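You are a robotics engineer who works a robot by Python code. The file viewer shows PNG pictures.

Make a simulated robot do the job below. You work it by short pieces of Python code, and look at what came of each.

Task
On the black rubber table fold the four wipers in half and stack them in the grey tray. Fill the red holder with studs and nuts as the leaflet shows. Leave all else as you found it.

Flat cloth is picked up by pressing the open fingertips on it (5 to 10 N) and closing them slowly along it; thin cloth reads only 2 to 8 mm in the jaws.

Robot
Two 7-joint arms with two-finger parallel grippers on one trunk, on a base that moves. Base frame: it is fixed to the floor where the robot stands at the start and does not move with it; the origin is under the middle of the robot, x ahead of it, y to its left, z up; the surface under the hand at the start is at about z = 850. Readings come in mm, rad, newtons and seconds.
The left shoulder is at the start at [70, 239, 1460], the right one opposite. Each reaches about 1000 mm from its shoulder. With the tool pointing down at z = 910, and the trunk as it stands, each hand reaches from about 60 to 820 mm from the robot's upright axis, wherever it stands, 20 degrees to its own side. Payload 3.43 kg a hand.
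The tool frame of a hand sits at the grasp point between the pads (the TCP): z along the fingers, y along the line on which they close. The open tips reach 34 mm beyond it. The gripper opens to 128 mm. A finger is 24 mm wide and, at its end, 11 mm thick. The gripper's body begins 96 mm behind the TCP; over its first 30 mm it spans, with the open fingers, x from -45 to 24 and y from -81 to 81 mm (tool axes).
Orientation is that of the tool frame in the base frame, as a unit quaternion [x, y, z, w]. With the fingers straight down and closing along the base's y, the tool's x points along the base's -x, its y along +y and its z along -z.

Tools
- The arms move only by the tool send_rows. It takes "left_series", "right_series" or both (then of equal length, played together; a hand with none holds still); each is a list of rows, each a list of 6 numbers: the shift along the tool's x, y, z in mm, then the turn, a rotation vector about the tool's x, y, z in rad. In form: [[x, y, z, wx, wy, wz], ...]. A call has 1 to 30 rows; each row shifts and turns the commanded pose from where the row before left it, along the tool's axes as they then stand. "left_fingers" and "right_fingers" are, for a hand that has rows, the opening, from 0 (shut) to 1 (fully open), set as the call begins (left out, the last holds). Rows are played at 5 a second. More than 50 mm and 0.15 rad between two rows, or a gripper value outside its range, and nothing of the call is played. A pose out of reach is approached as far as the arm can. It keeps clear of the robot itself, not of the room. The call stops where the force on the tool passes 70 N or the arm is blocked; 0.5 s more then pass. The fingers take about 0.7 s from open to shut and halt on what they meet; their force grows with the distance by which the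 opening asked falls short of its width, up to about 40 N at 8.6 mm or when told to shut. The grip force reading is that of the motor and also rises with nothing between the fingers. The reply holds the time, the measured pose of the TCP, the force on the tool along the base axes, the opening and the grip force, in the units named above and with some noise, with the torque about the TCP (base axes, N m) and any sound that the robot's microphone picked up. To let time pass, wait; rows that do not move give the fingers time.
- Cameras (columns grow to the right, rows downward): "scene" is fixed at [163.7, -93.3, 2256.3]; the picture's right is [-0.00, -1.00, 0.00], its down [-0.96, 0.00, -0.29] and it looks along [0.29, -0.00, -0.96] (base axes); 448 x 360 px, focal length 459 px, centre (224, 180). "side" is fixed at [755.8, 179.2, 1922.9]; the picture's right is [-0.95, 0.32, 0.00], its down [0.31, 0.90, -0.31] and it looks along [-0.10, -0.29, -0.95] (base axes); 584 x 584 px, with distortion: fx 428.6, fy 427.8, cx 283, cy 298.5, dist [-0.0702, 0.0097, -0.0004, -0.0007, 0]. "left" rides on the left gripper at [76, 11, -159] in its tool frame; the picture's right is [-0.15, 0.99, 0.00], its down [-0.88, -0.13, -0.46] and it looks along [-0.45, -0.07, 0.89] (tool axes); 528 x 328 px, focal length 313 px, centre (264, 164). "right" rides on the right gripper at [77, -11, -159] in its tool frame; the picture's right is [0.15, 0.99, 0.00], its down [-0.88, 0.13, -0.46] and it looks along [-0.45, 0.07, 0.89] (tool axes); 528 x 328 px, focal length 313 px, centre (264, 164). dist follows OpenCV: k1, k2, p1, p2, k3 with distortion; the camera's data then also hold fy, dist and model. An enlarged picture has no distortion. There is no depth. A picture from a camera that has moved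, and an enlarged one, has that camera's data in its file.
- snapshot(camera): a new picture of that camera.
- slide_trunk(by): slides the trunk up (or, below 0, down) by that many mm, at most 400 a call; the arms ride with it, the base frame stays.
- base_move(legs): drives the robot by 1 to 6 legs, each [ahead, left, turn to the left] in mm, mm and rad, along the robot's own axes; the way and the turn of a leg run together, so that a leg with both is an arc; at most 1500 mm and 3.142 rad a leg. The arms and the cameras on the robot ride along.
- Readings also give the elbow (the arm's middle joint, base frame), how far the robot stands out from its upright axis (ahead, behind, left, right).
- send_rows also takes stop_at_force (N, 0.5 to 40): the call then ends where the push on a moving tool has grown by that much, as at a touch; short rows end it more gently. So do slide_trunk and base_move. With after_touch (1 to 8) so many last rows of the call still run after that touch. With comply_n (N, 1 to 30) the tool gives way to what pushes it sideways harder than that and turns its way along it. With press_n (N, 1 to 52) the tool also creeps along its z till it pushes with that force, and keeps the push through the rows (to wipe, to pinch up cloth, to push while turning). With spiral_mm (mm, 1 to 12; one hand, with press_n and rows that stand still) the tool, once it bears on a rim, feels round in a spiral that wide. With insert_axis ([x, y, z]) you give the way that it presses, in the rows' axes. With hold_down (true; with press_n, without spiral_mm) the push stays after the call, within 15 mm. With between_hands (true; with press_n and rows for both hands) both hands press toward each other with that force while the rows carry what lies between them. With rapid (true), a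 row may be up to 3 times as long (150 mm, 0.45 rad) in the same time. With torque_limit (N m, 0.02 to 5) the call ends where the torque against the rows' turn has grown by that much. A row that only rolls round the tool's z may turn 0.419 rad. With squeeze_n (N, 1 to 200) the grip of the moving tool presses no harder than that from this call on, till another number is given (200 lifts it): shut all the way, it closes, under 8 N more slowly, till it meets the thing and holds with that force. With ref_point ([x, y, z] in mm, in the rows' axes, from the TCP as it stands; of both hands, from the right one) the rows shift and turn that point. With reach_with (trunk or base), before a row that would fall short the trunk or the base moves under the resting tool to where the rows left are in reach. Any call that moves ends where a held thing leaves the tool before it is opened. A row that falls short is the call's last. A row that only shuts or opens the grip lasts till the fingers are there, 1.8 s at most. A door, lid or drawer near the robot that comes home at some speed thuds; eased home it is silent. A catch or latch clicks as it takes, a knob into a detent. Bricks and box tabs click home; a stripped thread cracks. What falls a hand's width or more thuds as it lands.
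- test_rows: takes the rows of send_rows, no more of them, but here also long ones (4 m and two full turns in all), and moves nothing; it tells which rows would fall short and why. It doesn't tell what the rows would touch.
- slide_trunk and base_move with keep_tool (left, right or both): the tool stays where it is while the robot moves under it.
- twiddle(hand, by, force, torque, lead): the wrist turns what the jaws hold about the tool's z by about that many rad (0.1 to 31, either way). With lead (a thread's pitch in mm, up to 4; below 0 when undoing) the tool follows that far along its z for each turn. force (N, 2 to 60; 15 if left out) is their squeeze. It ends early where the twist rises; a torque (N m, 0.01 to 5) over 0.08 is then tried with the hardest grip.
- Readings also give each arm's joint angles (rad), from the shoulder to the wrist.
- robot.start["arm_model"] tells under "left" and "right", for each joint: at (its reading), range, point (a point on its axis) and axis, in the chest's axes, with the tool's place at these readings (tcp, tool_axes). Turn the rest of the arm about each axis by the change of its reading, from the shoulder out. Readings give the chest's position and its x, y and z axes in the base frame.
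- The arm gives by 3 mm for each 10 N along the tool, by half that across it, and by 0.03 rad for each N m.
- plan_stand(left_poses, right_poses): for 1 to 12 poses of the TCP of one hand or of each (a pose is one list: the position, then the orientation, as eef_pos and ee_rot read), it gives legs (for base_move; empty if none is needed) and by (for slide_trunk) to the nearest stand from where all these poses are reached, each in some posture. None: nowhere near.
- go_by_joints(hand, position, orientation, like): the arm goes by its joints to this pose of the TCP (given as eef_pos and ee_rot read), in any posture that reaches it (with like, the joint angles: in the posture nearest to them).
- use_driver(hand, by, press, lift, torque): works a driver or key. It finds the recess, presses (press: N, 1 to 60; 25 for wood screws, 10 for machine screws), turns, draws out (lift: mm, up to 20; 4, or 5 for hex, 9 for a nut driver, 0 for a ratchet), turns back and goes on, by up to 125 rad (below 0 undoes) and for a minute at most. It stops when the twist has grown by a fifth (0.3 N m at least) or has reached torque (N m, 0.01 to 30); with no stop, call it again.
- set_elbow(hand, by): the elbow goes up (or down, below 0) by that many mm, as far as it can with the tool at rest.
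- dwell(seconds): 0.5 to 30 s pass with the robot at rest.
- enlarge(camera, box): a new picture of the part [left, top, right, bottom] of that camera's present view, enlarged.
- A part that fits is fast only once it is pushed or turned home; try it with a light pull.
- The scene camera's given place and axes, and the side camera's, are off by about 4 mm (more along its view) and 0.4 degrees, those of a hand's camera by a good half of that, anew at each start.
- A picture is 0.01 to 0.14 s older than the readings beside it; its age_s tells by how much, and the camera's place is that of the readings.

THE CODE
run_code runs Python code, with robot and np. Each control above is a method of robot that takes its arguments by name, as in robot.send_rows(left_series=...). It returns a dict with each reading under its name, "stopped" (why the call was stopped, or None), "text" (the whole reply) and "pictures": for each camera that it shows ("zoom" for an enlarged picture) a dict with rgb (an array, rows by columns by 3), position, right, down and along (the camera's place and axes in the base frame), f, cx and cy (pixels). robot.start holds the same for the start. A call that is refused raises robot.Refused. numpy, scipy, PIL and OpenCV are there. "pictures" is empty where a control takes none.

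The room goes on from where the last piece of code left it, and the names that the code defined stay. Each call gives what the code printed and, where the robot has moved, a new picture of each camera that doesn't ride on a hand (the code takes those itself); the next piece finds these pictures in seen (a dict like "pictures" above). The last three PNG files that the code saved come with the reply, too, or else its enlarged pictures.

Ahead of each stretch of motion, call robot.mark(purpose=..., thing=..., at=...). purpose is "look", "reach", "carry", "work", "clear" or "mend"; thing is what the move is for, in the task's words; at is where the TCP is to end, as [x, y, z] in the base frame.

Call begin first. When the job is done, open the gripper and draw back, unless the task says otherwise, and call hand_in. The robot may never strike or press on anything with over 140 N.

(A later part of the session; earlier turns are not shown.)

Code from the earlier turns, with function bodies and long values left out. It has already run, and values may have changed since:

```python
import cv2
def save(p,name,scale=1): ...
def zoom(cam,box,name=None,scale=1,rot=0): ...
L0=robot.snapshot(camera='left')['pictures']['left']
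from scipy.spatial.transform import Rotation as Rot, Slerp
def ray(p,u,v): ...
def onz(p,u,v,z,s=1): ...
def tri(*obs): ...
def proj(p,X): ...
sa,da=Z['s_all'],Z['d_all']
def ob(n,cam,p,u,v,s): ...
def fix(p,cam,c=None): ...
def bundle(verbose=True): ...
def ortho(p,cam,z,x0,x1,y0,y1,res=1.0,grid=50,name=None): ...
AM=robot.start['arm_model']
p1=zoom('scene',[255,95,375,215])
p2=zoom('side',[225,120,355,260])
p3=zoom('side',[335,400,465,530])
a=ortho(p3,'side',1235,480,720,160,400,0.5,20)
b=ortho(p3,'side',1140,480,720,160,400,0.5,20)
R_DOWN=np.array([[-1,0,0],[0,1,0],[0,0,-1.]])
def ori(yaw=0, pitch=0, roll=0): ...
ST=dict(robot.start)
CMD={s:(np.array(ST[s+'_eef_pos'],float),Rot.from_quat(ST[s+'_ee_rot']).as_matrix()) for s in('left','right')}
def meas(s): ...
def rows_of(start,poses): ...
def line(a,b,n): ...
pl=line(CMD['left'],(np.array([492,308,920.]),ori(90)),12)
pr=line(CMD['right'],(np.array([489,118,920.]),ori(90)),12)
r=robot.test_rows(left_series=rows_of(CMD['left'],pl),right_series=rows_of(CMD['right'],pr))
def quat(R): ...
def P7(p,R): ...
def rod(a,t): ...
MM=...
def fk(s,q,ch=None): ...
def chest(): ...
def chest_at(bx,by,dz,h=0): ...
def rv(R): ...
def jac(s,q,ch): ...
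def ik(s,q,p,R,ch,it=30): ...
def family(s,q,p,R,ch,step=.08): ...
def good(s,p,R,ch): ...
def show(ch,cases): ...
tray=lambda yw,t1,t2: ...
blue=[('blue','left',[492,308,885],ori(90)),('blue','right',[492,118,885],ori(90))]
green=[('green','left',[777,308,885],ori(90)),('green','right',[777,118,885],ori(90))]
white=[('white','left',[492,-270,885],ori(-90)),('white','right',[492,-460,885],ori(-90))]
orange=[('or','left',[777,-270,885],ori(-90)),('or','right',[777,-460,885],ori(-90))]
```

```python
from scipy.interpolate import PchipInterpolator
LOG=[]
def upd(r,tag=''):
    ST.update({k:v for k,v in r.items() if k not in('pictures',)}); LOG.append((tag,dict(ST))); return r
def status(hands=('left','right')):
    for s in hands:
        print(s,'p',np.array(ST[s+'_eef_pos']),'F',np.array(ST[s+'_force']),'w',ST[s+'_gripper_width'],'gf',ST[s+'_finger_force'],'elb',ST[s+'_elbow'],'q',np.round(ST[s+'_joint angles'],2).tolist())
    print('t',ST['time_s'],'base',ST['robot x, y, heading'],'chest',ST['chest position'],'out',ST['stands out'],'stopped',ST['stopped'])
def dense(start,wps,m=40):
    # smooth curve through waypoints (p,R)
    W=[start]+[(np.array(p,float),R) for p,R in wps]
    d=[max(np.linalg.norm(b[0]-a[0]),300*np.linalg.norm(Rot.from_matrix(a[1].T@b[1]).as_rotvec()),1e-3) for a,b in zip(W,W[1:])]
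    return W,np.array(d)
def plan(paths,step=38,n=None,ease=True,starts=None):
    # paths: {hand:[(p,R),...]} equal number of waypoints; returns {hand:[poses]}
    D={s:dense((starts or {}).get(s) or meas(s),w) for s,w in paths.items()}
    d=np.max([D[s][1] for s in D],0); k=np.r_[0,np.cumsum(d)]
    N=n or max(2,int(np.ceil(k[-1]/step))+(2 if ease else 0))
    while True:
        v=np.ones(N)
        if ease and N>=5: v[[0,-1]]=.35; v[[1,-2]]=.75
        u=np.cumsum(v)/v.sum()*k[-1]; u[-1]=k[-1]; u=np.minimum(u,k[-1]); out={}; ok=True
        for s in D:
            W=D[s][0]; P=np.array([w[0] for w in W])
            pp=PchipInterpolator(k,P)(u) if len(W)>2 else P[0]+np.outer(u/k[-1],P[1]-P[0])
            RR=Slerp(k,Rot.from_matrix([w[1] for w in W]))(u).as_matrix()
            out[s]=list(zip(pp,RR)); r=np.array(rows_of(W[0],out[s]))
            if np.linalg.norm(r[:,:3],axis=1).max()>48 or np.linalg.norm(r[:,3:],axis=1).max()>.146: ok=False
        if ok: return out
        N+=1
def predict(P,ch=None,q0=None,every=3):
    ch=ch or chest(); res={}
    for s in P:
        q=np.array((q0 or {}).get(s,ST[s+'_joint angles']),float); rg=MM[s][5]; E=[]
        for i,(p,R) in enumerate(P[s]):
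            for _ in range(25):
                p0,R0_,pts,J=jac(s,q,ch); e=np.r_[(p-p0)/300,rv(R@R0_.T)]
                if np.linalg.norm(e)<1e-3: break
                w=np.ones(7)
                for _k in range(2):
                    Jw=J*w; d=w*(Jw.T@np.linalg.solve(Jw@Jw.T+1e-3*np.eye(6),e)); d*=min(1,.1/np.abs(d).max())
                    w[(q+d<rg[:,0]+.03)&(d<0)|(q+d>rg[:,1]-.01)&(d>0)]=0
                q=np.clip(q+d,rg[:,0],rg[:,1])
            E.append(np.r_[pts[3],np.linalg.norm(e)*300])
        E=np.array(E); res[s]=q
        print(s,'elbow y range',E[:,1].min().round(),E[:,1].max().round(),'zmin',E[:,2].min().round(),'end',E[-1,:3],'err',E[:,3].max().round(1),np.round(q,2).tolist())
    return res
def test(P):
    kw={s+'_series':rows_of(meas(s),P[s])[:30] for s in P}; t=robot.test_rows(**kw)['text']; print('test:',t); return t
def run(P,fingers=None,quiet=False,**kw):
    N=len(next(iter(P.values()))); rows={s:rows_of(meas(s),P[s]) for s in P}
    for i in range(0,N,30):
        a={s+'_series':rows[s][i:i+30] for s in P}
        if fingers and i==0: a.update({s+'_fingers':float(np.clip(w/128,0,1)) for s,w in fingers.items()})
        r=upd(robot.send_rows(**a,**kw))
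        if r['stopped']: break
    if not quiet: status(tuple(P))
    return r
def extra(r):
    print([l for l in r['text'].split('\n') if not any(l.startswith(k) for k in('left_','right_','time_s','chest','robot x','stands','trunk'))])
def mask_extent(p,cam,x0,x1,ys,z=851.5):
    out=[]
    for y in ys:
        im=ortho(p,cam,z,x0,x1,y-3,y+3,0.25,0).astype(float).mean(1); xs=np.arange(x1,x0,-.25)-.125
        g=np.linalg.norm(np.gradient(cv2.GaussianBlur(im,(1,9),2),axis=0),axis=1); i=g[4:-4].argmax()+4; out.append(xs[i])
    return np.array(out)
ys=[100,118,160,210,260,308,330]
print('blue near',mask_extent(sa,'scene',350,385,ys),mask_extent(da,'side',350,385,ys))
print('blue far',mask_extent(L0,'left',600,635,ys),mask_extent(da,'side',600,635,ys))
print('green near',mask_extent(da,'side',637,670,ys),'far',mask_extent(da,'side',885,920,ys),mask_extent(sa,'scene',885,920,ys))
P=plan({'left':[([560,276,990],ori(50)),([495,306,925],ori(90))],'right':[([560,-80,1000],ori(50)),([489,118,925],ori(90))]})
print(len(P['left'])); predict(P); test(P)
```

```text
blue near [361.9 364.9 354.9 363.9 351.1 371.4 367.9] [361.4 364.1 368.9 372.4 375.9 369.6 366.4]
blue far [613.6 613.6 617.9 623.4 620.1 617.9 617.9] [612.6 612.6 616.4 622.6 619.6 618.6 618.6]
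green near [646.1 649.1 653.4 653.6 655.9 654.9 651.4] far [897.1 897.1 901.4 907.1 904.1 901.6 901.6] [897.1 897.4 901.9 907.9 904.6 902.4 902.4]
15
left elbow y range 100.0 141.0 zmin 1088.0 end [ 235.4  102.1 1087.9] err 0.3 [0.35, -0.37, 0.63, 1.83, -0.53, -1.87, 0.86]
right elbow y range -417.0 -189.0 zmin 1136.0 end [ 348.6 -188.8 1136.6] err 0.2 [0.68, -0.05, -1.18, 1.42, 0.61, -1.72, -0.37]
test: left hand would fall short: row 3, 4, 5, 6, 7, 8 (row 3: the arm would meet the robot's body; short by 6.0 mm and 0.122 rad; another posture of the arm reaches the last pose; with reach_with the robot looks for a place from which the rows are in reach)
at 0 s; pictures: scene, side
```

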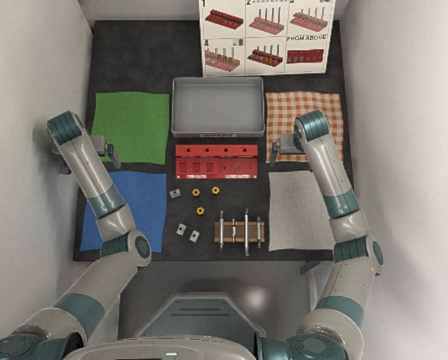

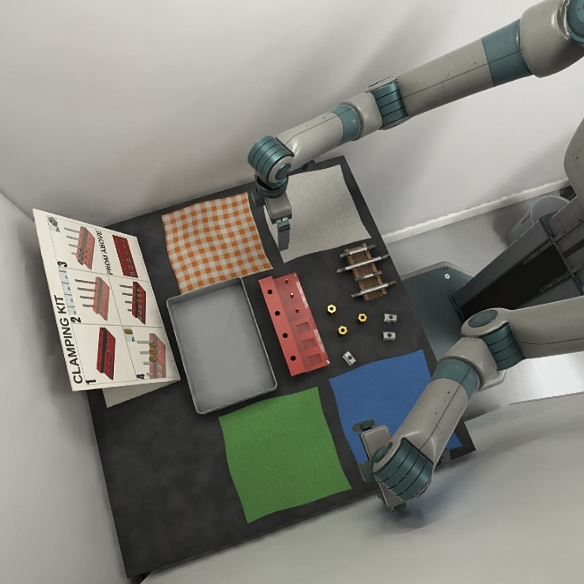

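```python
def mask_extent_y(p,cam,y0,y1,xs,z=851.5):
    out=[]
    for x in xs:
        im=ortho(p,cam,z,x-3,x+3,y0,y1,0.25,0).astype(float).mean(0); yy=np.arange(y1,y0,-.25)-.125
        g=np.linalg.norm(np.gradient(cv2.GaussianBlur(im,(1,9),2),axis=0),axis=1); out.append(yy[g[4:-4].argmax()+4])
    return np.array(out)
print(mask_extent_y(da,'side',75,110,[400,450,490,530]),mask_extent_y(sa,'scene',322,350,[400,450,490,530]))
P=plan({'left':[([560,278,950],ori(40)),([494.3,303,915],ori(88.3))],'right':[([560,-90,975],ori(45)),([488.5,113,915],ori(88.3))]})
print(len(P['left'])); predict(P); t=test(P)
if 'every row' in t:
    robot.mark(purpose='reach',thing='blue wiper',at=[494.3,303,885])
    r=run(P,fingers={'left':44,'right':44}); extra(r)
    L1=robot.snapshot(camera='left')['pictures']['left']; R1=robot.snapshot(camera='right')['pictures']['right']
    save(np.vstack([L1['rgb'],R1['rgb']]),'a.png',1.5)
```

```text
[92.6 87.4 82.6 82.9] [338.6 337.4 336.1 333.4]
15
left elbow y range 102.0 141.0 zmin 1086.0 end [ 230.5  101.9 1085.8] err 0.3 [0.34, -0.37, 0.63, 1.81, -0.51, -1.85, 0.84]
right elbow y range -416.0 -192.0 zmin 1129.0 end [ 343.6 -192.  1131.9] err 0.1 [0.67, -0.04, -1.18, 1.41, 0.6, -1.71, -0.36]
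test: every row is in reach
left p [493.3 303.9 915.7] F [0.3 0.  0.1] w 44.5 gf 0.1 elb [192.0, 178.0, 1052.0] q [0.22, -0.17, 0.36, 1.83, -0.25, -1.97, 1.12]
right p [488.1 114.6 915.9] F [-0.2 -0.2  0.1] w 43.7 gf 0.1 elb [359.1, -200.0, 1144.0] q [0.72, -0.02, -1.26, 1.43, 0.67, -1.67, -0.29]
t 4.5 base [2.1, 2.9, -0.003] chest [4.8, 1.0, 1459.2] out [560.0, 300.0, 360.0, 300.0] stopped None
["left joints allow a turn about the tool's z of: [5.411, 0.0]", "right joints allow a turn about the tool's z of: [1.745, -2.967]"]
at 4 s; pictures: scene, side, a.png
```

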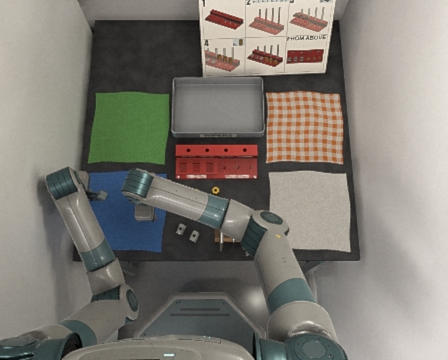

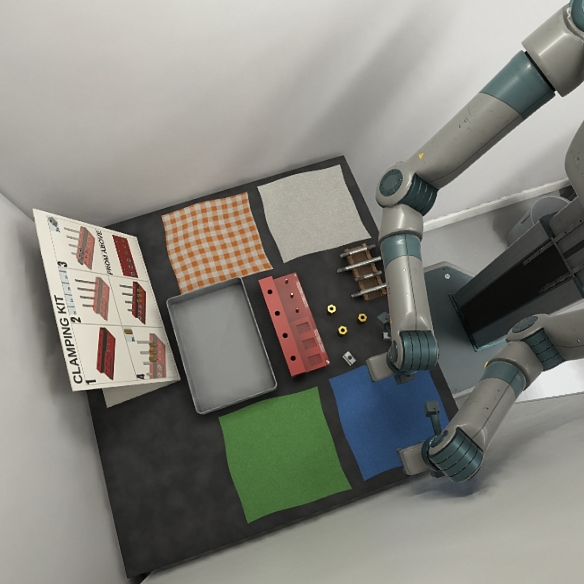

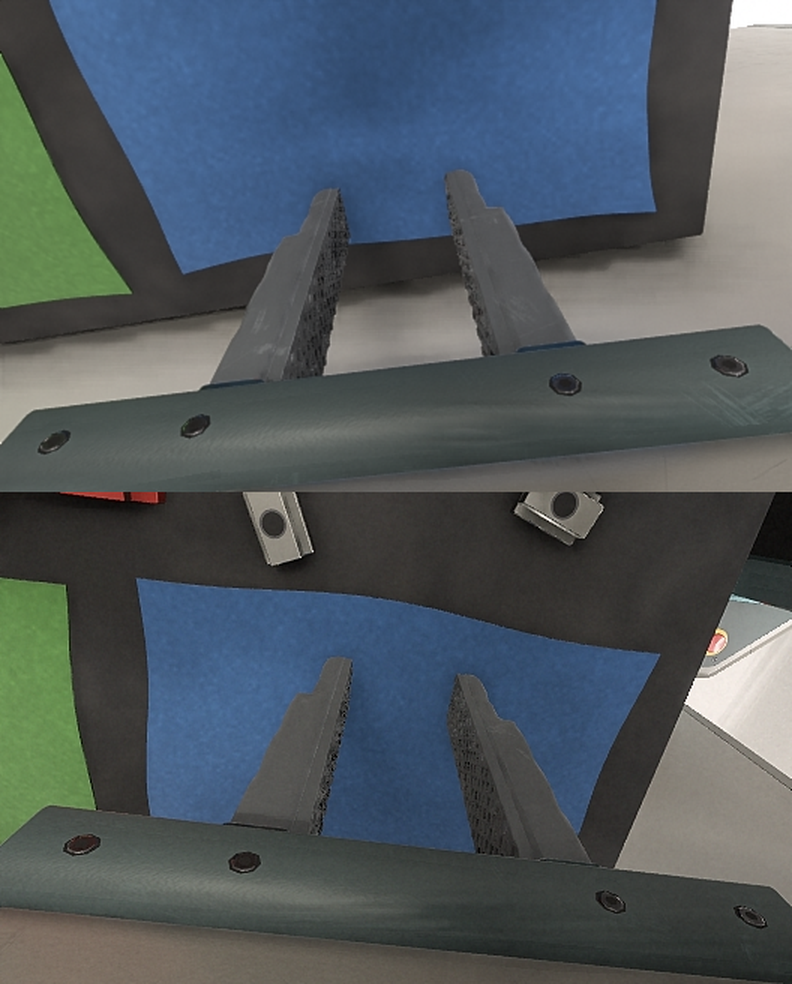

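```python
Lf,Rf=fix(L1,'left'),fix(R1,'right')
print('L corners',onz(Lf,184,274,851.5,1.5),onz(Lf,655,211,851.5,1.5))
print('R corners',onz(Rf,136,578-492,851.5,1.5),onz(Rf,659,654-492,851.5,1.5))
print(mask_extent(L1,'left',350,385,[303]),mask_extent(L1,'left',600,635,[303]),mask_extent(R1,'right',350,385,[113]),mask_extent(R1,'right',600,635,[113]))
print(r['text'])
```

```text
L corners [616.9 334.5 851.5] [364.2 341.4 851.5]
R corners [611.7  84.9 851.5] [359.8  91.3 851.5]
[369.9] [617.9] [361.9] [611.1]
time_s: 4.5
left_eef_pos: [493.3, 303.9, 915.7]
left_ee_rot: [-0.697, 0.717, -0.002, -0.001]
left_force: [0.3, 0.0, 0.1]
left_ft_torque: [0.03, 0.06, 0.0]
left_gripper_width: 44.5
left_finger_force: 0.1
left_joint angles: [0.22, -0.171, 0.363, 1.833, -0.251, -1.967, 1.119]
left_elbow: [192.0, 178.0, 1052.0]
right_eef_pos: [488.1, 114.6, 915.9]
right_ee_rot: [-0.697, 0.718, -0.001, 0.0]
right_force: [-0.2, -0.2, 0.1]
right_ft_torque: [0.05, -0.05, 0.01]
right_gripper_width: 43.7
right_finger_force: 0.1
right_joint angles: [0.719, -0.019, -1.26, 1.426, 0.67, -1.674, -0.288]
right_elbow: [359.1, -200.0, 1144.0]
left joints allow a turn about the tool's z of: [5.411, 0.0]
right joints allow a turn about the tool's z of: [1.745, -2.967]
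trunk travel left (down, up): [-940.0, 0.0]
robot x, y, heading: [2.1, 2.9, -0.003]
stands out: [560.0, 300.0, 360.0, 300.0]
chest position: [4.8, 1.0, 1459.2]
chest axes: [[1.0, 0.0, -0.0033], [0.0, 1.0, -0.0007], [0.0033, 0.0007, 1.0]]
at 4 s; pictures: none, as the robot has not moved
```

```python
def hand_pics(name='a.png',s=1.5,hands=('left','right')):
    H={h:robot.snapshot(camera=h)['pictures'][h] for h in hands}
    if name: save(np.vstack([H[h]['rgb'] for h in hands]),name,s)
    return H
Z6=[[0,0,0,0,0,0]]
P=plan({'left':[([494,303,888.5],ori(88))],'right':[([486.6,113,888.5],ori(88))]},n=3)
run(P)
robot.mark(purpose='work',thing='blue wiper',at=[494,303,885])
r=upd(robot.send_rows(left_series=Z6*4,right_series=Z6*4,press_n=7)); status(); extra(r)
```

```text
left p [493.5 302.4 888.6] F [ 0.3 -0.1  0.3] w 44.5 gf 0.1 elb [186.0, 177.0, 1050.0] q [0.2, -0.17, 0.37, 1.77, -0.25, -1.89, 1.12]
right p [486.1 112.7 888.8] F [-0.2 -0.4  0.4] w 43.7 gf 0.1 elb [351.0, -199.0, 1137.0] q [0.7, -0.02, -1.28, 1.37, 0.65, -1.62, -0.31]
t 5.8 base [2.1, 2.9, -0.003] chest [4.7, 1.1, 1459.2] out [560.0, 300.0, 350.0, 300.0] stopped None
left p [493.5 302.3 885.6] F [-0.4  0.9  8.4] w 44.5 gf 0.0 elb [185.0, 177.0, 1051.0] q [0.2, -0.17, 0.36, 1.76, -0.25, -1.87, 1.13]
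right p [486.1 112.  885.5] F [ 0.9 -1.2  8.8] w 43.7 gf 0.0 elb [350.0, -198.0, 1137.0] q [0.69, -0.02, -1.28, 1.36, 0.65, -1.61, -0.32]
t 6.7 base [2.1, 2.9, -0.003] chest [2.9, 0.1, 1459.6] out [560.0, 300.0, 350.0, 300.0] stopped None
["left joints allow a turn about the tool's z of: [5.411, 0.0]", "right joints allow a turn about the tool's z of: [1.571, -2.967]"]
at 7 s; pictures: scene, side
```

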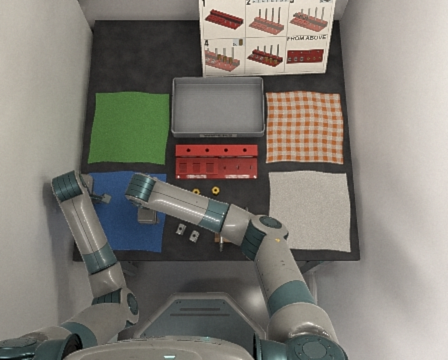

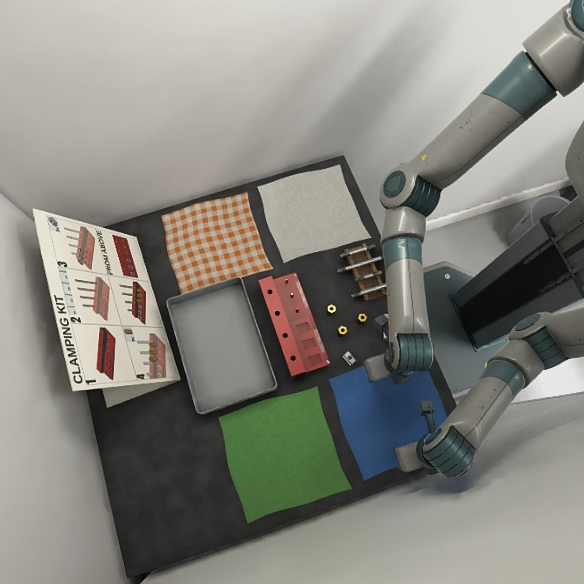

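```python
r=upd(robot.send_rows(left_series=Z6*6,right_series=Z6*6,left_fingers=0,right_fingers=0,press_n=7,squeeze_n=7)); status(); extra(r)
H=hand_pics()
```

```text
left p [494.2 302.1 885.6] F [ 1.2 -0.9  6.8] w 2.5 gf 9.2 elb [185.0, 176.0, 1050.0] q [0.2, -0.18, 0.37, 1.76, -0.25, -1.88, 1.12]
right p [486.  112.8 885.6] F [-0.4  0.5  6.7] w 2.5 gf 19.2 elb [350.0, -198.0, 1136.0] q [0.69, -0.02, -1.28, 1.36, 0.65, -1.61, -0.31]
t 11.3 base [2.1, 2.9, -0.003] chest [3.6, 0.3, 1459.3] out [560.0, 300.0, 350.0, 300.0] stopped None
["left joints allow a turn about the tool's z of: [5.411, 0.0]", "right joints allow a turn about the tool's z of: [1.571, -2.967]"]
at 11 s; pictures: scene, side, a.png
```

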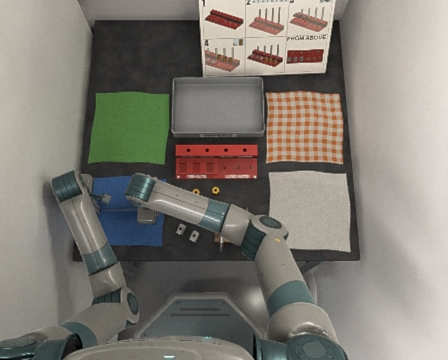

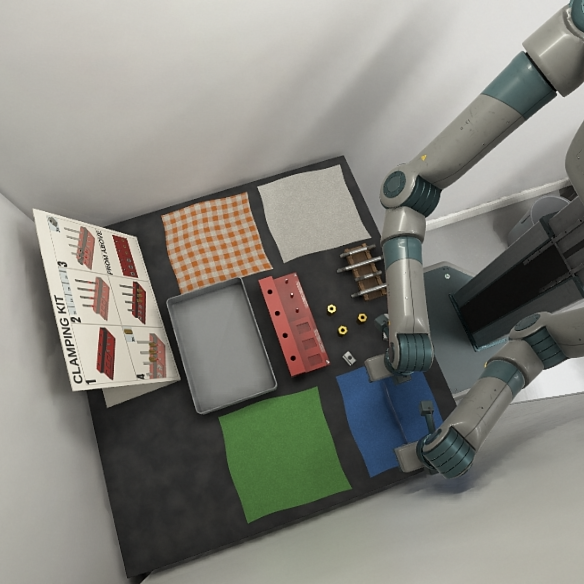

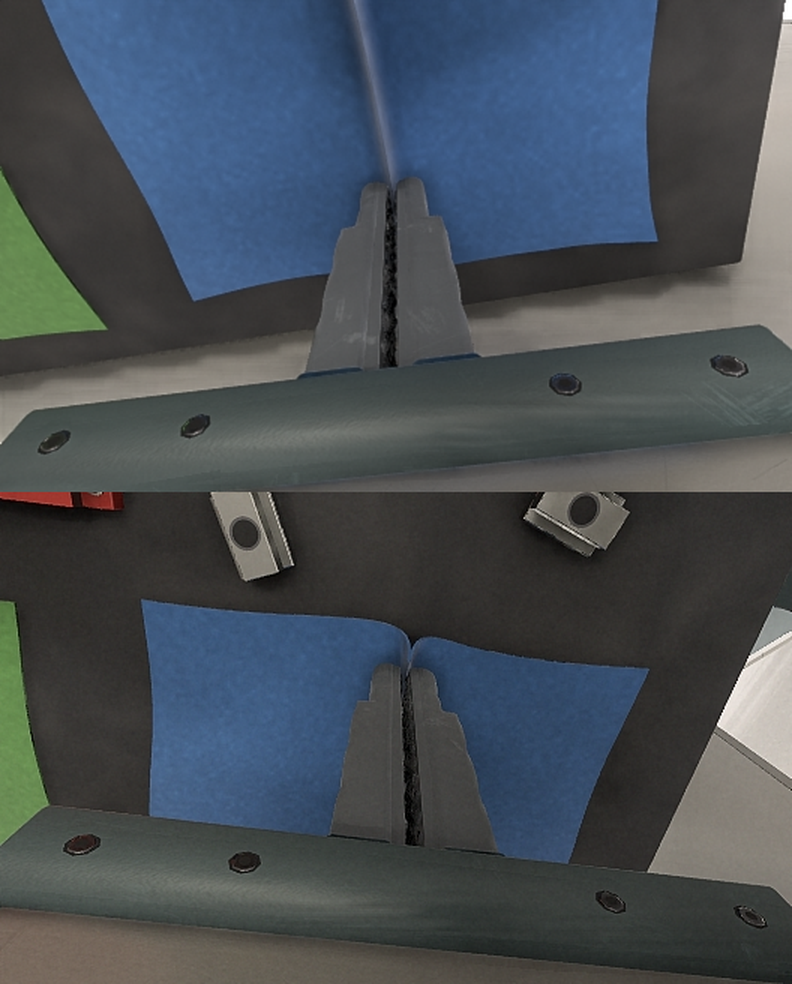

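```python
def pair(x,yc,z,yaw,pitch,half=95,dx=0):
    return {'left':([x+dx,yc+half,z],ori(yaw,pitch)),'right':([x-dx,yc-half,z],ori(yaw,pitch))}
def pairs(*L): return {s:[p[s] for p in L] for s in('left','right')}
P=plan(pairs(pair(492,207,950,88,5,dx=3.5),pair(520,200,1025,89,15,dx=2),pair(700,60,1050,90,20)),step=30)
print(len(P['left'])); q=predict(P); test(P)
for bx,by,dz in[(170,25,0),(170,25,-60),(200,25,-60)]:
    print(bx,by,dz)
    ch=chest_at(bx,by+3,dz); st={s:fk(s,q[s],ch)[:2] for s in q}
    P2=plan(pairs(pair(915,-80,1005,90,22),pair(795,-80,895,90,22)),starts=st); q2=predict(P2,ch,q)
    st={s:P2[s][-1] for s in q}
    P3=plan(pairs(pair(775,-80,960,90,15),pair(777,130,960,90,5),pair(777,210,885,90,0)),starts=st); q3=predict(P3,ch,q2)
```

```text
15
left elbow y range 93.0 177.0 zmin 1052.0 end [ 314.   93. 1140.] err 0.3 [0.58, -0.37, 0.23, 1.58, -0.41, -1.72, 1.35]
right elbow y range -311.0 -199.0 zmin 1139.0 end [ 427.3 -311.4 1236.4] err 0.3 [0.98, 0.24, -1.15, 1.46, 0.67, -1.55, -0.55]
test: every row is in reach
170 25 0
left elbow y range 107.0 117.0 zmin 1087.0 end [ 382.7  108.1 1087.3] err 0.3 [0.29, -0.36, -0.2, 1.38, -0.38, -1.37, 1.82]
right elbow y range -422.0 -298.0 zmin 1176.0 end [ 483.5 -421.5 1175.5] err 0.3 [0.67, 0.58, -1.16, 1.6, 0.53, -1.22, -0.59]
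left elbow y range 103.0 270.0 zmin 1081.0 end [ 442.8  270.  1082.1] err 0.3 [0.42, 0.0, 0.11, 1.36, -0.04, -1.78, 1.46]
right elbow y range -436.0 -139.0 zmin 1181.0 end [ 564.9 -138.9 1191.3] err 0.3 [0.85, -0.1, -1.21, 0.92, 0.76, -1.43, -0.63]
170 25 -60
left elbow y range 105.0 117.0 zmin 1031.0 end [ 392.8  109.3 1030.8] err 0.0 [0.31, -0.35, -0.25, 1.52, -0.36, -1.54, 1.82]
right elbow y range -437.0 -299.0 zmin 1137.0 end [ 493.7 -436.7 1136.8] err 0.0 [0.73, 0.62, -1.13, 1.73, 0.59, -1.35, -0.57]
left elbow y range 102.0 179.0 zmin 1034.0 end [ 471.4  178.8 1049.7] err 0.2 [0.51, -0.24, 0.45, 1.5, -0.43, -1.87, 1.14]
right elbow y range -446.0 -159.0 zmin 1143.0 end [ 580.7 -159.2 1146.4] err 0.1 [0.9, -0.06, -1.2, 1.09, 0.81, -1.56, -0.55]
200 25 -60
left elbow y range 105.0 116.0 zmin 1020.0 end [ 397.   112.8 1019.6] err 0.3 [0.24, -0.34, -0.29, 1.61, -0.37, -1.58, 1.83]
right elbow y range -449.0 -302.0 zmin 1134.0 end [ 509.1 -448.8 1133.6] err 0.0 [0.69, 0.65, -1.14, 1.82, 0.56, -1.38, -0.52]
left elbow y range 101.0 154.0 zmin 1023.0 end [ 484.   153.9 1045.6] err 6.1 [0.47, -0.3, 0.51, 1.61, -0.5, -1.88, 1.05]
right elbow y range -457.0 -174.0 zmin 1132.0 end [ 601.4 -173.8 1131.9] err 0.1 [0.86, -0.02, -1.22, 1.22, 0.79, -1.61, -0.48]
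at 11 s; pictures: scene, side
```

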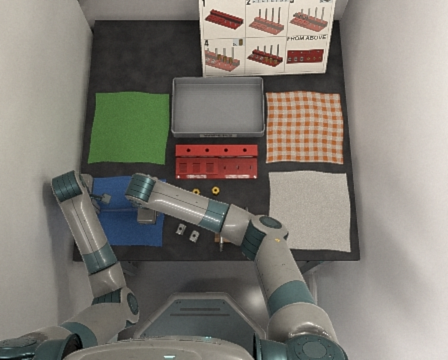

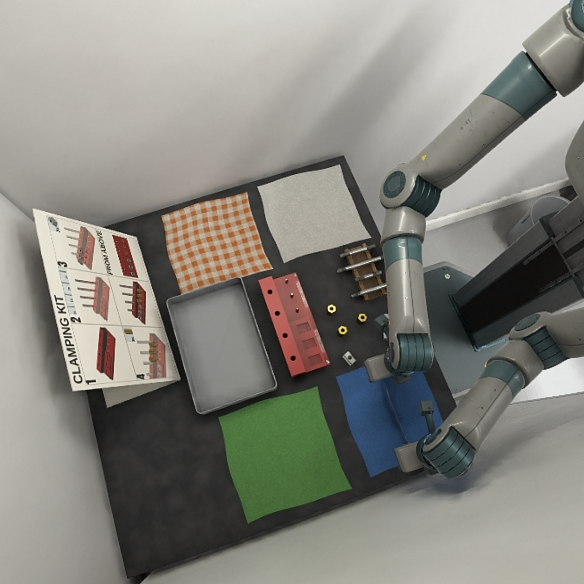

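```python
robot.mark(purpose='carry',thing='blue wiper',at=[700,155,1050])
r=run(P,fingers={'left':0,'right':0},squeeze_n=30); extra(r)
H=hand_pics()
zoom('side',[230,300,430,480],'b.png',1.5)
```

```text
left p [494.6 298.9 885.7] F [0.2 1.1 2. ] w 2.2 gf 40.2 elb [162.0, 315.0, 1047.0] q [0.14, 0.18, -0.04, 1.76, 0.19, -1.89, 1.61]
right p [486.3 112.4 886. ] F [-0.3  0.   0.9] w 2.2 gf 39.7 elb [350.0, -198.0, 1137.0] q [0.69, -0.02, -1.27, 1.36, 0.65, -1.61, -0.31]
t 13.0 base [2.1, 2.9, -0.003] chest [3.4, -0.2, 1459.5] out [560.0, 300.0, 380.0, 300.0] stopped stopped in row 1 (left hand): the arm was blocked (forearm on something outside); the commanded pose is now the measured one
["left joints allow a turn about the tool's z of: [5.585, -1.396]", "right joints allow a turn about the tool's z of: [1.571, -2.967]", 'the left forearm leant on something, up to 39 N', 'stops so far: 1', 'stopped in row 1 (left hand): the arm was blocked (forearm on something outside); the commanded pose is now the measured one']
at 13 s; pictures: scene, side, a.png, b.png
```

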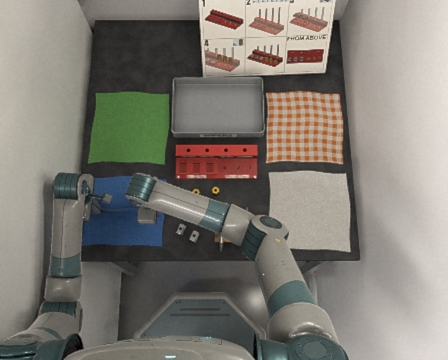

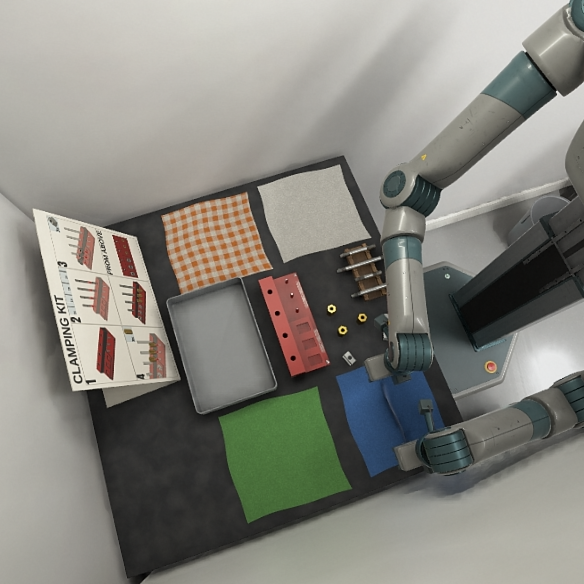

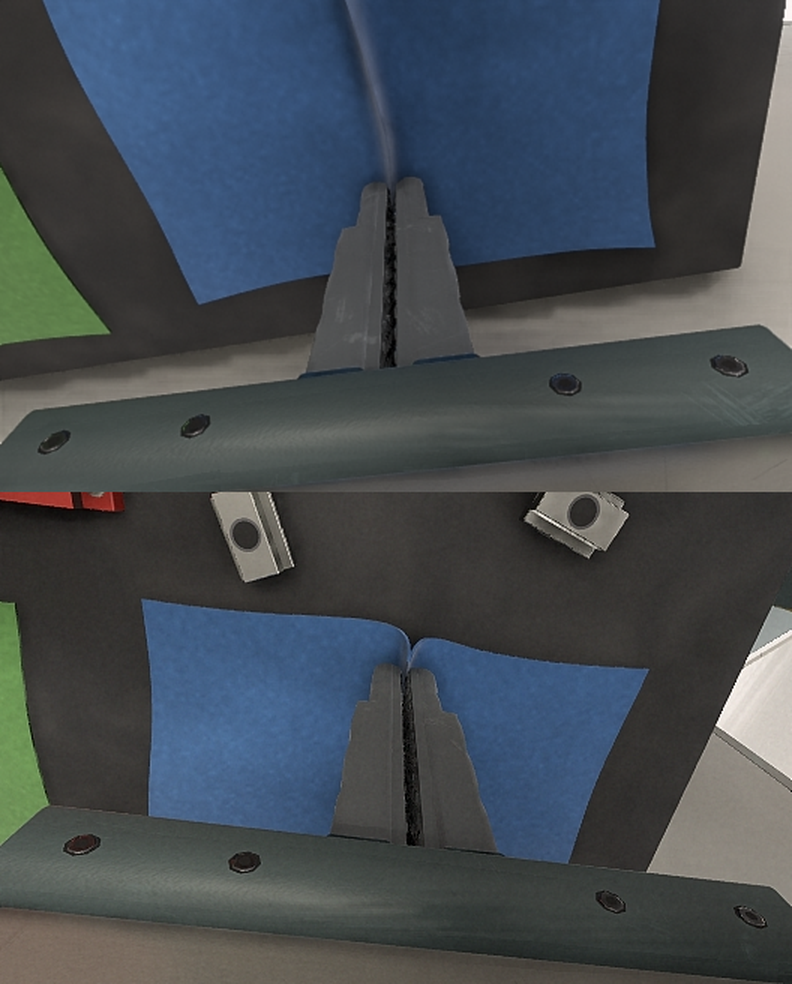

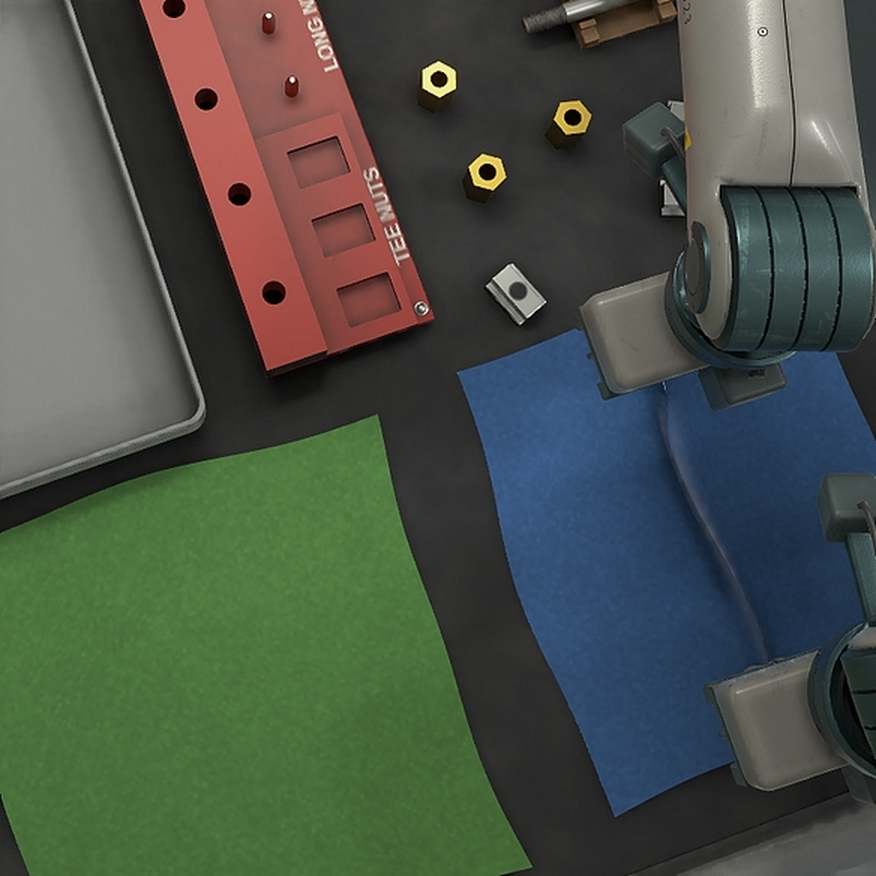

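```python
def tip(p,R): return (np.array(p,float)-34*R[:,2],R)
def pair(x,yc,z,yaw,pitch,half=93.5,dx=0):   # x,z of the finger tips
    R=ori(yaw,pitch); return {'left':tip([x+dx,yc+half,z],R),'right':tip([x-dx,yc-half,z],R)}
def predict(P,ch=None,q0=None,verbose=False,quiet=False):
    ch=ch or chest(); res={}
    for s in P:
        q=np.array((q0 or {}).get(s,ST[s+'_joint angles']),float); rg=MM[s][5]; E=[]; Q=[]
        for i,(p,R) in enumerate(P[s]):
            for _ in range(25):
                p0,R0_,pts,J=jac(s,q,ch); e=np.r_[(p-p0)/300,rv(R@R0_.T)]
                if np.linalg.norm(e)<1e-3: break
                d=J.T@np.linalg.solve(J@J.T+1e-3*np.eye(6),e); d*=min(1,.05/np.abs(d).max()); q=q+d
            E.append(np.r_[pts[3],np.linalg.norm(e)*300]); Q.append(q.copy())
            if verbose: print('   ',i,p,pts[3],np.round(q,2).tolist())
        E=np.array(E); Q=np.array(Q); res[s]=q; m=np.minimum(Q-rg[:,0],rg[:,1]-Q).min(0)
        if not quiet: print(s,'elbow y',E[:,1].min().round(),E[:,1].max().round(),'zmin',E[:,2].min().round(),'end',E[-1,:3],'err',E[:,3].max().round(1),'q',np.round(q,2).tolist(),'tight',{'j%d'%(j+1):round(float(m[j]),2) for j in range(7) if m[j]<.35})
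    return res
F=family('left',ST['left_joint angles'],*meas('left'),chest(),.04)
for q in F: 
    e=fk('left',q,chest())[2][3]
    if 150<e[1]<340: print(e,np.round(q,2).tolist())
qb=min(F,key=lambda q:fk('left',q,chest())[2][3][2])
print('old plan from old posture'); predict({'left':P['left']},q0={'left':[0.2,-0.18,0.37,1.76,-0.25,-1.88,1.12]},verbose=True)
P=plan(pairs(pair(492,205,885,88,14,dx=3.5),pair(520,200,965,89,28,dx=2),pair(600,180,1005,90,30),pair(720,130,1010,90,25)),step=30)
predict(P,q0={'left':qb},verbose=True)
```

```text
[ 165.4  335.  1052.3] [0.16, 0.23, -0.1, 1.74, 0.25, -1.87, 1.67]
[ 165.1  328.3 1050.7] [0.16, 0.21, -0.08, 1.74, 0.23, -1.88, 1.65]
[ 164.8  321.7 1049.3] [0.15, 0.2, -0.06, 1.74, 0.21, -1.88, 1.63]
[ 164.8  315.  1048. ] [0.15, 0.18, -0.04, 1.74, 0.19, -1.88, 1.61]
[ 164.7  308.3 1046.8] [0.15, 0.16, -0.02, 1.74, 0.17, -1.89, 1.58]
[ 164.9  301.6 1045.8] [0.15, 0.14, -0.0, 1.74, 0.15, -1.89, 1.56]
[ 165.   294.9 1044.9] [0.15, 0.13, 0.02, 1.74, 0.12, -1.89, 1.54]
[ 165.4  288.2 1044.2] [0.15, 0.11, 0.04, 1.74, 0.1, -1.9, 1.52]
[ 165.7  281.5 1043.5] [0.15, 0.09, 0.06, 1.74, 0.08, -1.9, 1.49]
[ 166.3  274.8 1043.1] [0.15, 0.08, 0.07, 1.74, 0.06, -1.9, 1.47]
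[ 166.8  268.  1042.7] [0.16, 0.06, 0.09, 1.74, 0.04, -1.9, 1.45]
[ 167.6  261.3 1042.5] [0.16, 0.04, 0.11, 1.74, 0.02, -1.9, 1.43]
[ 168.4  254.6 1042.4] [0.16, 0.02, 0.13, 1.74, -0.0, -1.9, 1.4]
[ 169.4  248.  1042.5] [0.16, 0.01, 0.15, 1.74, -0.02, -1.9, 1.38]
[ 170.4  241.3 1042.7] [0.16, -0.01, 0.17, 1.74, -0.04, -1.9, 1.36]
[ 171.6  234.7 1043. ] [0.17, -0.03, 0.19, 1.74, -0.07, -1.9, 1.34]
[ 172.8  228.1 1043.4] [0.17, -0.04, 0.2, 1.74, -0.09, -1.9, 1.31]
[ 174.2  221.5 1044.1] [0.18, -0.06, 0.22, 1.74, -0.11, -1.9, 1.29]
[ 175.6  215.  1044.8] [0.18, -0.08, 0.24, 1.74, -0.13, -1.89, 1.27]
[ 177.2  208.5 1045.6] [0.18, -0.09, 0.26, 1.74, -0.15, -1.89, 1.25]
[ 178.8  202.  1046.6] [0.19, -0.11, 0.28, 1.74, -0.17, -1.89, 1.22]
[ 180.7  195.6 1047.8] [0.19, -0.13, 0.3, 1.74, -0.19, -1.88, 1.2]
[ 182.4  189.2 1049. ] [0.2, -0.14, 0.32, 1.74, -0.21, -1.88, 1.18]
[ 184.5  182.9 1050.4] [0.2, -0.16, 0.34, 1.74, -0.23, -1.87, 1.16]
[ 186.4  176.6 1051.9] [0.21, -0.18, 0.36, 1.74, -0.25, -1.87, 1.14]
[ 188.6  170.4 1053.6] [0.22, -0.19, 0.38, 1.74, -0.27, -1.86, 1.11]
[ 190.8  164.3 1055.3] [0.22, -0.21, 0.4, 1.74, -0.29, -1.86, 1.09]
[ 193.2  158.2 1057.3] [0.23, -0.22, 0.42, 1.74, -0.31, -1.85, 1.07]
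[ 195.6  152.2 1059.3] [0.24, -0.24, 0.44, 1.74, -0.33, -1.85, 1.05]
old plan from old posture
    0 [494.2 302.1 895.8] [ 187.2  175.8 1052.3] [0.21, -0.18, 0.37, 1.77, -0.25, -1.89, 1.12]
    1 [494.5 302.1 917.5] [ 188.   173.9 1052.8] [0.21, -0.18, 0.37, 1.84, -0.25, -1.93, 1.11]
    2 [495.3 302.  945.6] [ 190.8  172.1 1053.9] [0.22, -0.19, 0.36, 1.92, -0.24, -1.98, 1.1]
    3 [499.4 301.2 976.1] [ 195.9  169.3 1056. ] [0.23, -0.19, 0.36, 2.0, -0.24, -2.01, 1.09]
    4 [ 509.5  298.6 1007.3] [ 207.4  166.4 1060.4] [0.26, -0.2, 0.35, 2.06, -0.24, -2.04, 1.09]
    5 [ 522.  295. 1025.] [ 214.4  162.  1063.7] [0.28, -0.21, 0.35, 2.09, -0.23, -2.02, 1.1]
    6 [ 535.6  289.2 1030.9] [ 224.5  159.3 1068.2] [0.31, -0.22, 0.34, 2.07, -0.24, -2.02, 1.11]
    7 [ 551.5  279.7 1036. ] [ 234.9  154.4 1073.6] [0.33, -0.23, 0.32, 2.04, -0.25, -2.0, 1.13]
    8 [ 569.9  266.8 1040.3] [ 245.7  147.5 1080.1] [0.36, -0.24, 0.3, 2.0, -0.27, -1.98, 1.15]
    9 [ 590.7  250.6 1043.8] [ 257.   139.2 1087.7] [0.39, -0.26, 0.28, 1.94, -0.3, -1.95, 1.18]
    10 [ 613.8  231.4 1046.5] [ 269.   129.9 1096.8] [0.43, -0.28, 0.26, 1.88, -0.32, -1.91, 1.22]
    11 [ 639.2  209.3 1048.4] [ 281.9  120.  1107.5] [0.47, -0.3, 0.24, 1.8, -0.34, -1.86, 1.26]
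    12 [ 666.9  184.8 1049.6] [ 296.2  110.4 1120.1] [0.51, -0.32, 0.22, 1.71, -0.36, -1.8, 1.31]
    13 [ 689.2  164.8 1050. ] [ 308.   103.6 1131.1] [0.55, -0.34, 0.21, 1.62, -0.38, -1.75, 1.35]
    14 [ 700.  155. 1050.] [ 313.9  100.6 1136.8] [0.57, -0.35, 0.2, 1.58, -0.38, -1.73, 1.37]
left elbow y 101.0 176.0 zmin 1052.0 end [ 313.9  100.6 1136.8] err 0.3 q [0.57, -0.35, 0.2, 1.58, -0.38, -1.73, 1.37] tight {'j2': 0.05, 'j6': -0.03}
    0 [492.3 298.9 888.1] [ 159.5  253.8 1040.3] [0.14, 0.02, 0.13, 1.78, 0.0, -1.88, 1.4]
    1 [489.  298.8 895.9] [ 142.5  251.9 1036.9] [0.1, 0.02, 0.14, 1.85, 0.01, -1.84, 1.4]
    2 [487.4 298.6 910.5] [ 123.4  249.4 1033.9] [0.05, 0.01, 0.15, 1.94, 0.03, -1.79, 1.39]
    3 [488.3 298.1 930.5] [ 110.   246.7 1032.3] [0.02, 0.0, 0.16, 2.02, 0.05, -1.76, 1.39]
    4 [494.2 296.6 961.6] [ 107.6  243.9 1032. ] [0.02, -0.0, 0.17, 2.11, 0.06, -1.75, 1.39]
    5 [503.5 294.2 990.2] [ 109.2  240.6 1032.2] [0.02, -0.01, 0.17, 2.17, 0.06, -1.73, 1.4]
    6 [ 517.9  290.6 1007.7] [ 124.8  238.4 1034. ] [0.06, -0.02, 0.17, 2.18, 0.06, -1.74, 1.41]
    7 [ 542.5  284.6 1022.4] [ 152.5  235.5 1038.7] [0.12, -0.02, 0.15, 2.15, 0.04, -1.76, 1.42]
    8 [ 570.6  277.1 1032.3] [ 179.4  231.5 1045.1] [0.19, -0.03, 0.13, 2.09, 0.01, -1.76, 1.43]
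    9 [ 596.4  269.2 1035.8] [ 203.2  227.5 1052.4] [0.24, -0.04, 0.12, 2.02, -0.01, -1.75, 1.45]
    10 [ 622.   260.  1037.9] [ 228.6  223.2 1061.9] [0.31, -0.05, 0.1, 1.94, -0.03, -1.75, 1.46]
    11 [ 648.3  249.5 1039.4] [ 253.3  218.3 1073. ] [0.37, -0.06, 0.08, 1.85, -0.05, -1.74, 1.47]
    12 [ 675.2  237.7 1040.4] [ 277.7  212.7 1086.1] [0.43, -0.07, 0.07, 1.75, -0.07, -1.73, 1.49]
    13 [ 695.9  228.2 1040.8] [ 295.8  208.3 1097.3] [0.48, -0.08, 0.06, 1.67, -0.08, -1.71, 1.5]
    14 [ 705.6  223.5 1040.8] [ 304.2  206.1 1102.9] [0.51, -0.08, 0.05, 1.63, -0.09, -1.7, 1.51]
left elbow y 206.0 254.0 zmin 1032.0 end [ 304.2  206.1 1102.9] err 0.2 q [0.51, -0.08, 0.05, 1.63, -0.09, -1.7, 1.51] tight {'j2': 0.32, 'j4': 0.33, 'j6': 0.12}
    0 [484.1 112.4 888.4] [ 347.6 -200.4 1136.3] [0.69, -0.02, -1.29, 1.38, 0.62, -1.6, -0.3]
    1 [481.4 112.2 896.1] [ 345.1 -207.3 1133.4] [0.68, 0.0, -1.31, 1.45, 0.56, -1.61, -0.25]
    2 [480.3 111.8 910.5] [ 344.2 -214.4 1132. ] [0.68, 0.02, -1.34, 1.54, 0.47, -1.63, -0.19]
    3 [481.5 111.  930.5] [ 346.5 -219.6 1133.7] [0.69, 0.03, -1.37, 1.62, 0.4, -1.67, -0.14]
    4 [488.4 109.5 961.6] [ 354.9 -223.2 1140.9] [0.72, 0.04, -1.39, 1.71, 0.34, -1.72, -0.11]
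    5 [499.2 107.2 990.2] [ 364.7 -225.9 1149.8] [0.75, 0.05, -1.4, 1.77, 0.29, -1.76, -0.1]
    6 [ 515.   103.6 1007.7] [ 374.4 -228.8 1159.3] [0.78, 0.05, -1.39, 1.78, 0.3, -1.77, -0.11]
    7 [ 540.9   97.6 1022.4] [ 386.4 -233.4 1172. ] [0.82, 0.06, -1.37, 1.76, 0.32, -1.75, -0.15]
    8 [ 570.2   90.1 1032.3] [ 397.1 -239.1 1184.2] [0.85, 0.08, -1.34, 1.72, 0.35, -1.72, -0.19]
    9 [ 596.7   82.2 1035.8] [ 404.9 -243.9 1193.9] [0.88, 0.09, -1.32, 1.67, 0.38, -1.67, -0.23]
    10 [ 622.8   73.  1037.9] [ 412.3 -247.8 1203.6] [0.91, 0.09, -1.29, 1.6, 0.42, -1.63, -0.28]
    11 [ 649.1   62.5 1039.4] [ 419.3 -251.1 1213.4] [0.93, 0.1, -1.26, 1.54, 0.47, -1.59, -0.33]
    12 [ 675.8   50.7 1040.4] [ 426.  -253.2 1223.3] [0.96, 0.11, -1.24, 1.46, 0.51, -1.54, -0.39]
    13 [ 696.1   41.2 1040.8] [ 430.9 -253.7 1231. ] [0.98, 0.11, -1.22, 1.39, 0.54, -1.51, -0.44]
    14 [ 705.6   36.5 1040.8] [ 433.1 -253.7 1234.6] [0.99, 0.11, -1.22, 1.36, 0.56, -1.49, -0.47]
right elbow y -254.0 -200.0 zmin 1132.0 end [ 433.1 -253.7 1234.6] err 0.3 q [0.99, 0.11, -1.22, 1.36, 0.56, -1.49, -0.47] tight {'j6': 0.24}
at 13 s; pictures: none, as the robot has not moved
```

```python
robot.mark(purpose='mend',thing='blue wiper',at=list(map(float,ST['left_eef_pos'])))
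r=upd(robot.set_elbow(hand='left',by=-5)); status(); extra(r)
```

```text
left p [494.6 298.8 885.7] F [0.3 1.  1.8] w 2.2 gf 40.0 elb [162.0, 315.0, 1047.0] q [0.14, 0.18, -0.04, 1.76, 0.19, -1.89, 1.61]
right p [486.3 112.5 886.1] F [ 0.2 -0.2  0.7] w 2.2 gf 40.0 elb [350.0, -198.0, 1137.0] q [0.69, -0.02, -1.28, 1.36, 0.65, -1.61, -0.31]
t 13.5 base [2.1, 3.0, -0.003] chest [3.4, -0.1, 1459.5] out [560.0, 300.0, 380.0, 300.0] stopped None
['the left forearm leant on something, up to 10 N', 'stops so far: 1']
at 14 s; pictures: scene, side
```

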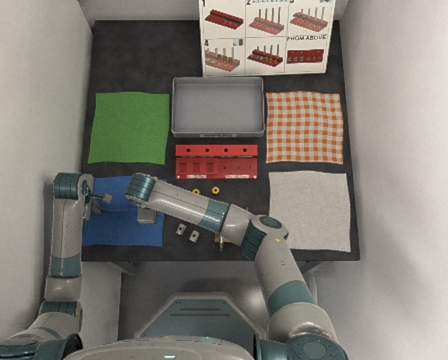

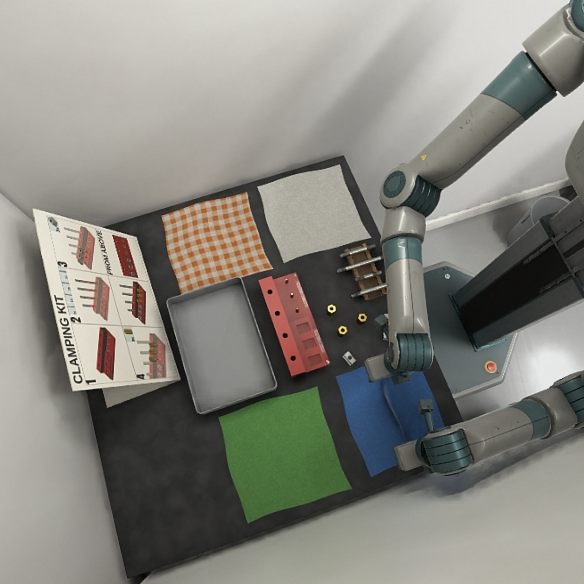

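```python
r=upd(robot.set_elbow(hand='left',by=-25)); status(); extra(r)
```

```text
left p [494.7 298.8 885.7] F [0.1 1.5 1.9] w 2.2 gf 39.6 elb [162.0, 315.0, 1047.0] q [0.14, 0.18, -0.04, 1.76, 0.19, -1.89, 1.61]
right p [486.2 112.5 886. ] F [ 0.7 -0.2  1.2] w 2.2 gf 40.3 elb [350.0, -198.0, 1137.0] q [0.69, -0.02, -1.28, 1.36, 0.65, -1.61, -0.31]
t 14.0 base [2.1, 2.9, -0.003] chest [3.4, 0.0, 1459.5] out [560.0, 300.0, 380.0, 300.0] stopped None
['left hand out of reach, approached as far as the arm can: row 1', 'the left forearm leant on something, up to 8 N', 'stops so far: 1']
at 14 s; pictures: scene, side
```

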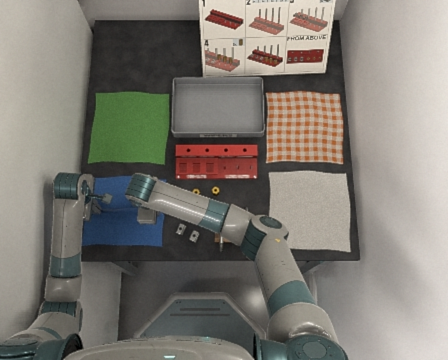

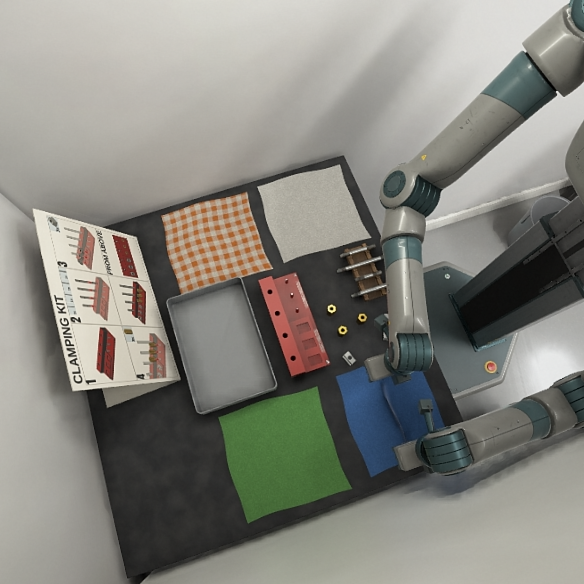

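```python
P=plan(pairs(pair(492,194,880,88,11,dx=3.5),pair(510,180,955,89,26,dx=2)),step=24)
predict(P,verbose=True); test(P)
```

```text
0 [493.4 297.2 888.2] [ 158.5  314.4 1046.4] [0.14, 0.18, -0.04, 1.77, 0.18, -1.87, 1.61]
    1 [491.  293.9 895.1] [ 145.6  313.5 1043.6] [0.11, 0.17, -0.03, 1.83, 0.18, -1.84, 1.61]
    2 [489.3 289.6 906.7] [ 130.5  312.2 1040.8] [0.07, 0.17, -0.03, 1.9, 0.17, -1.81, 1.62]
    3 [489.1 285.5 920.6] [ 117.8  310.5 1038.8] [0.04, 0.17, -0.03, 1.97, 0.16, -1.78, 1.63]
    4 [490.3 281.5 938.1] [ 107.9  308.5 1037.4] [0.02, 0.16, -0.02, 2.04, 0.15, -1.75, 1.64]
    5 [492.7 277.6 959. ] [ 101.3  306.4 1036.5] [0.0, 0.16, -0.02, 2.11, 0.14, -1.73, 1.65]
    6 [495.5 274.8 976.8] [  98.8  304.8 1036.1] [-0.01, 0.15, -0.02, 2.16, 0.13, -1.72, 1.65]
    7 [497.1 273.5 985.6] [  98.3  304.1 1035.9] [-0.01, 0.15, -0.02, 2.18, 0.13, -1.71, 1.66]
left elbow y 304.0 314.0 zmin 1036.0 end [  98.3  304.1 1035.9] err 0.1 q [-0.01, 0.15, -0.02, 2.18, 0.13, -1.71, 1.66] tight {'j4': 0.33, 'j6': 0.14}
    0 [485.1 110.8 888.5] [ 348.1 -201.4 1136.7] [0.69, -0.01, -1.28, 1.38, 0.63, -1.6, -0.31]
    1 [483.3 107.2 895.2] [ 346.3 -210.2 1134.3] [0.69, 0.01, -1.3, 1.44, 0.58, -1.61, -0.27]
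    2 [482.1 102.7 906.7] [ 345.3 -220.4 1132.7] [0.68, 0.03, -1.32, 1.53, 0.52, -1.63, -0.22]
    3 [482.2  98.4 920.5] [ 345.8 -228.9 1132.8] [0.69, 0.05, -1.34, 1.6, 0.46, -1.65, -0.18]
    4 [484.1  94.4 938. ] [ 348.4 -236.  1134.9] [0.69, 0.07, -1.37, 1.68, 0.4, -1.68, -0.15]
    5 [487.5  90.5 959. ] [ 353.  -241.7 1138.9] [0.71, 0.08, -1.38, 1.74, 0.35, -1.72, -0.12]
    6 [491.1  87.7 976.7] [ 357.7 -245.1 1143.2] [0.73, 0.09, -1.39, 1.79, 0.32, -1.75, -0.11]
    7 [493.1  86.5 985.6] [ 360.2 -246.4 1145.5] [0.73, 0.09, -1.4, 1.82, 0.3, -1.76, -0.1]
right elbow y -246.0 -201.0 zmin 1133.0 end [ 360.2 -246.4 1145.5] err 0.2 q [0.73, 0.09, -1.4, 1.82, 0.3, -1.76, -0.1] tight {'j6': 0.24}
test: every row is in reach
at 14 s; pictures: scene, side
```

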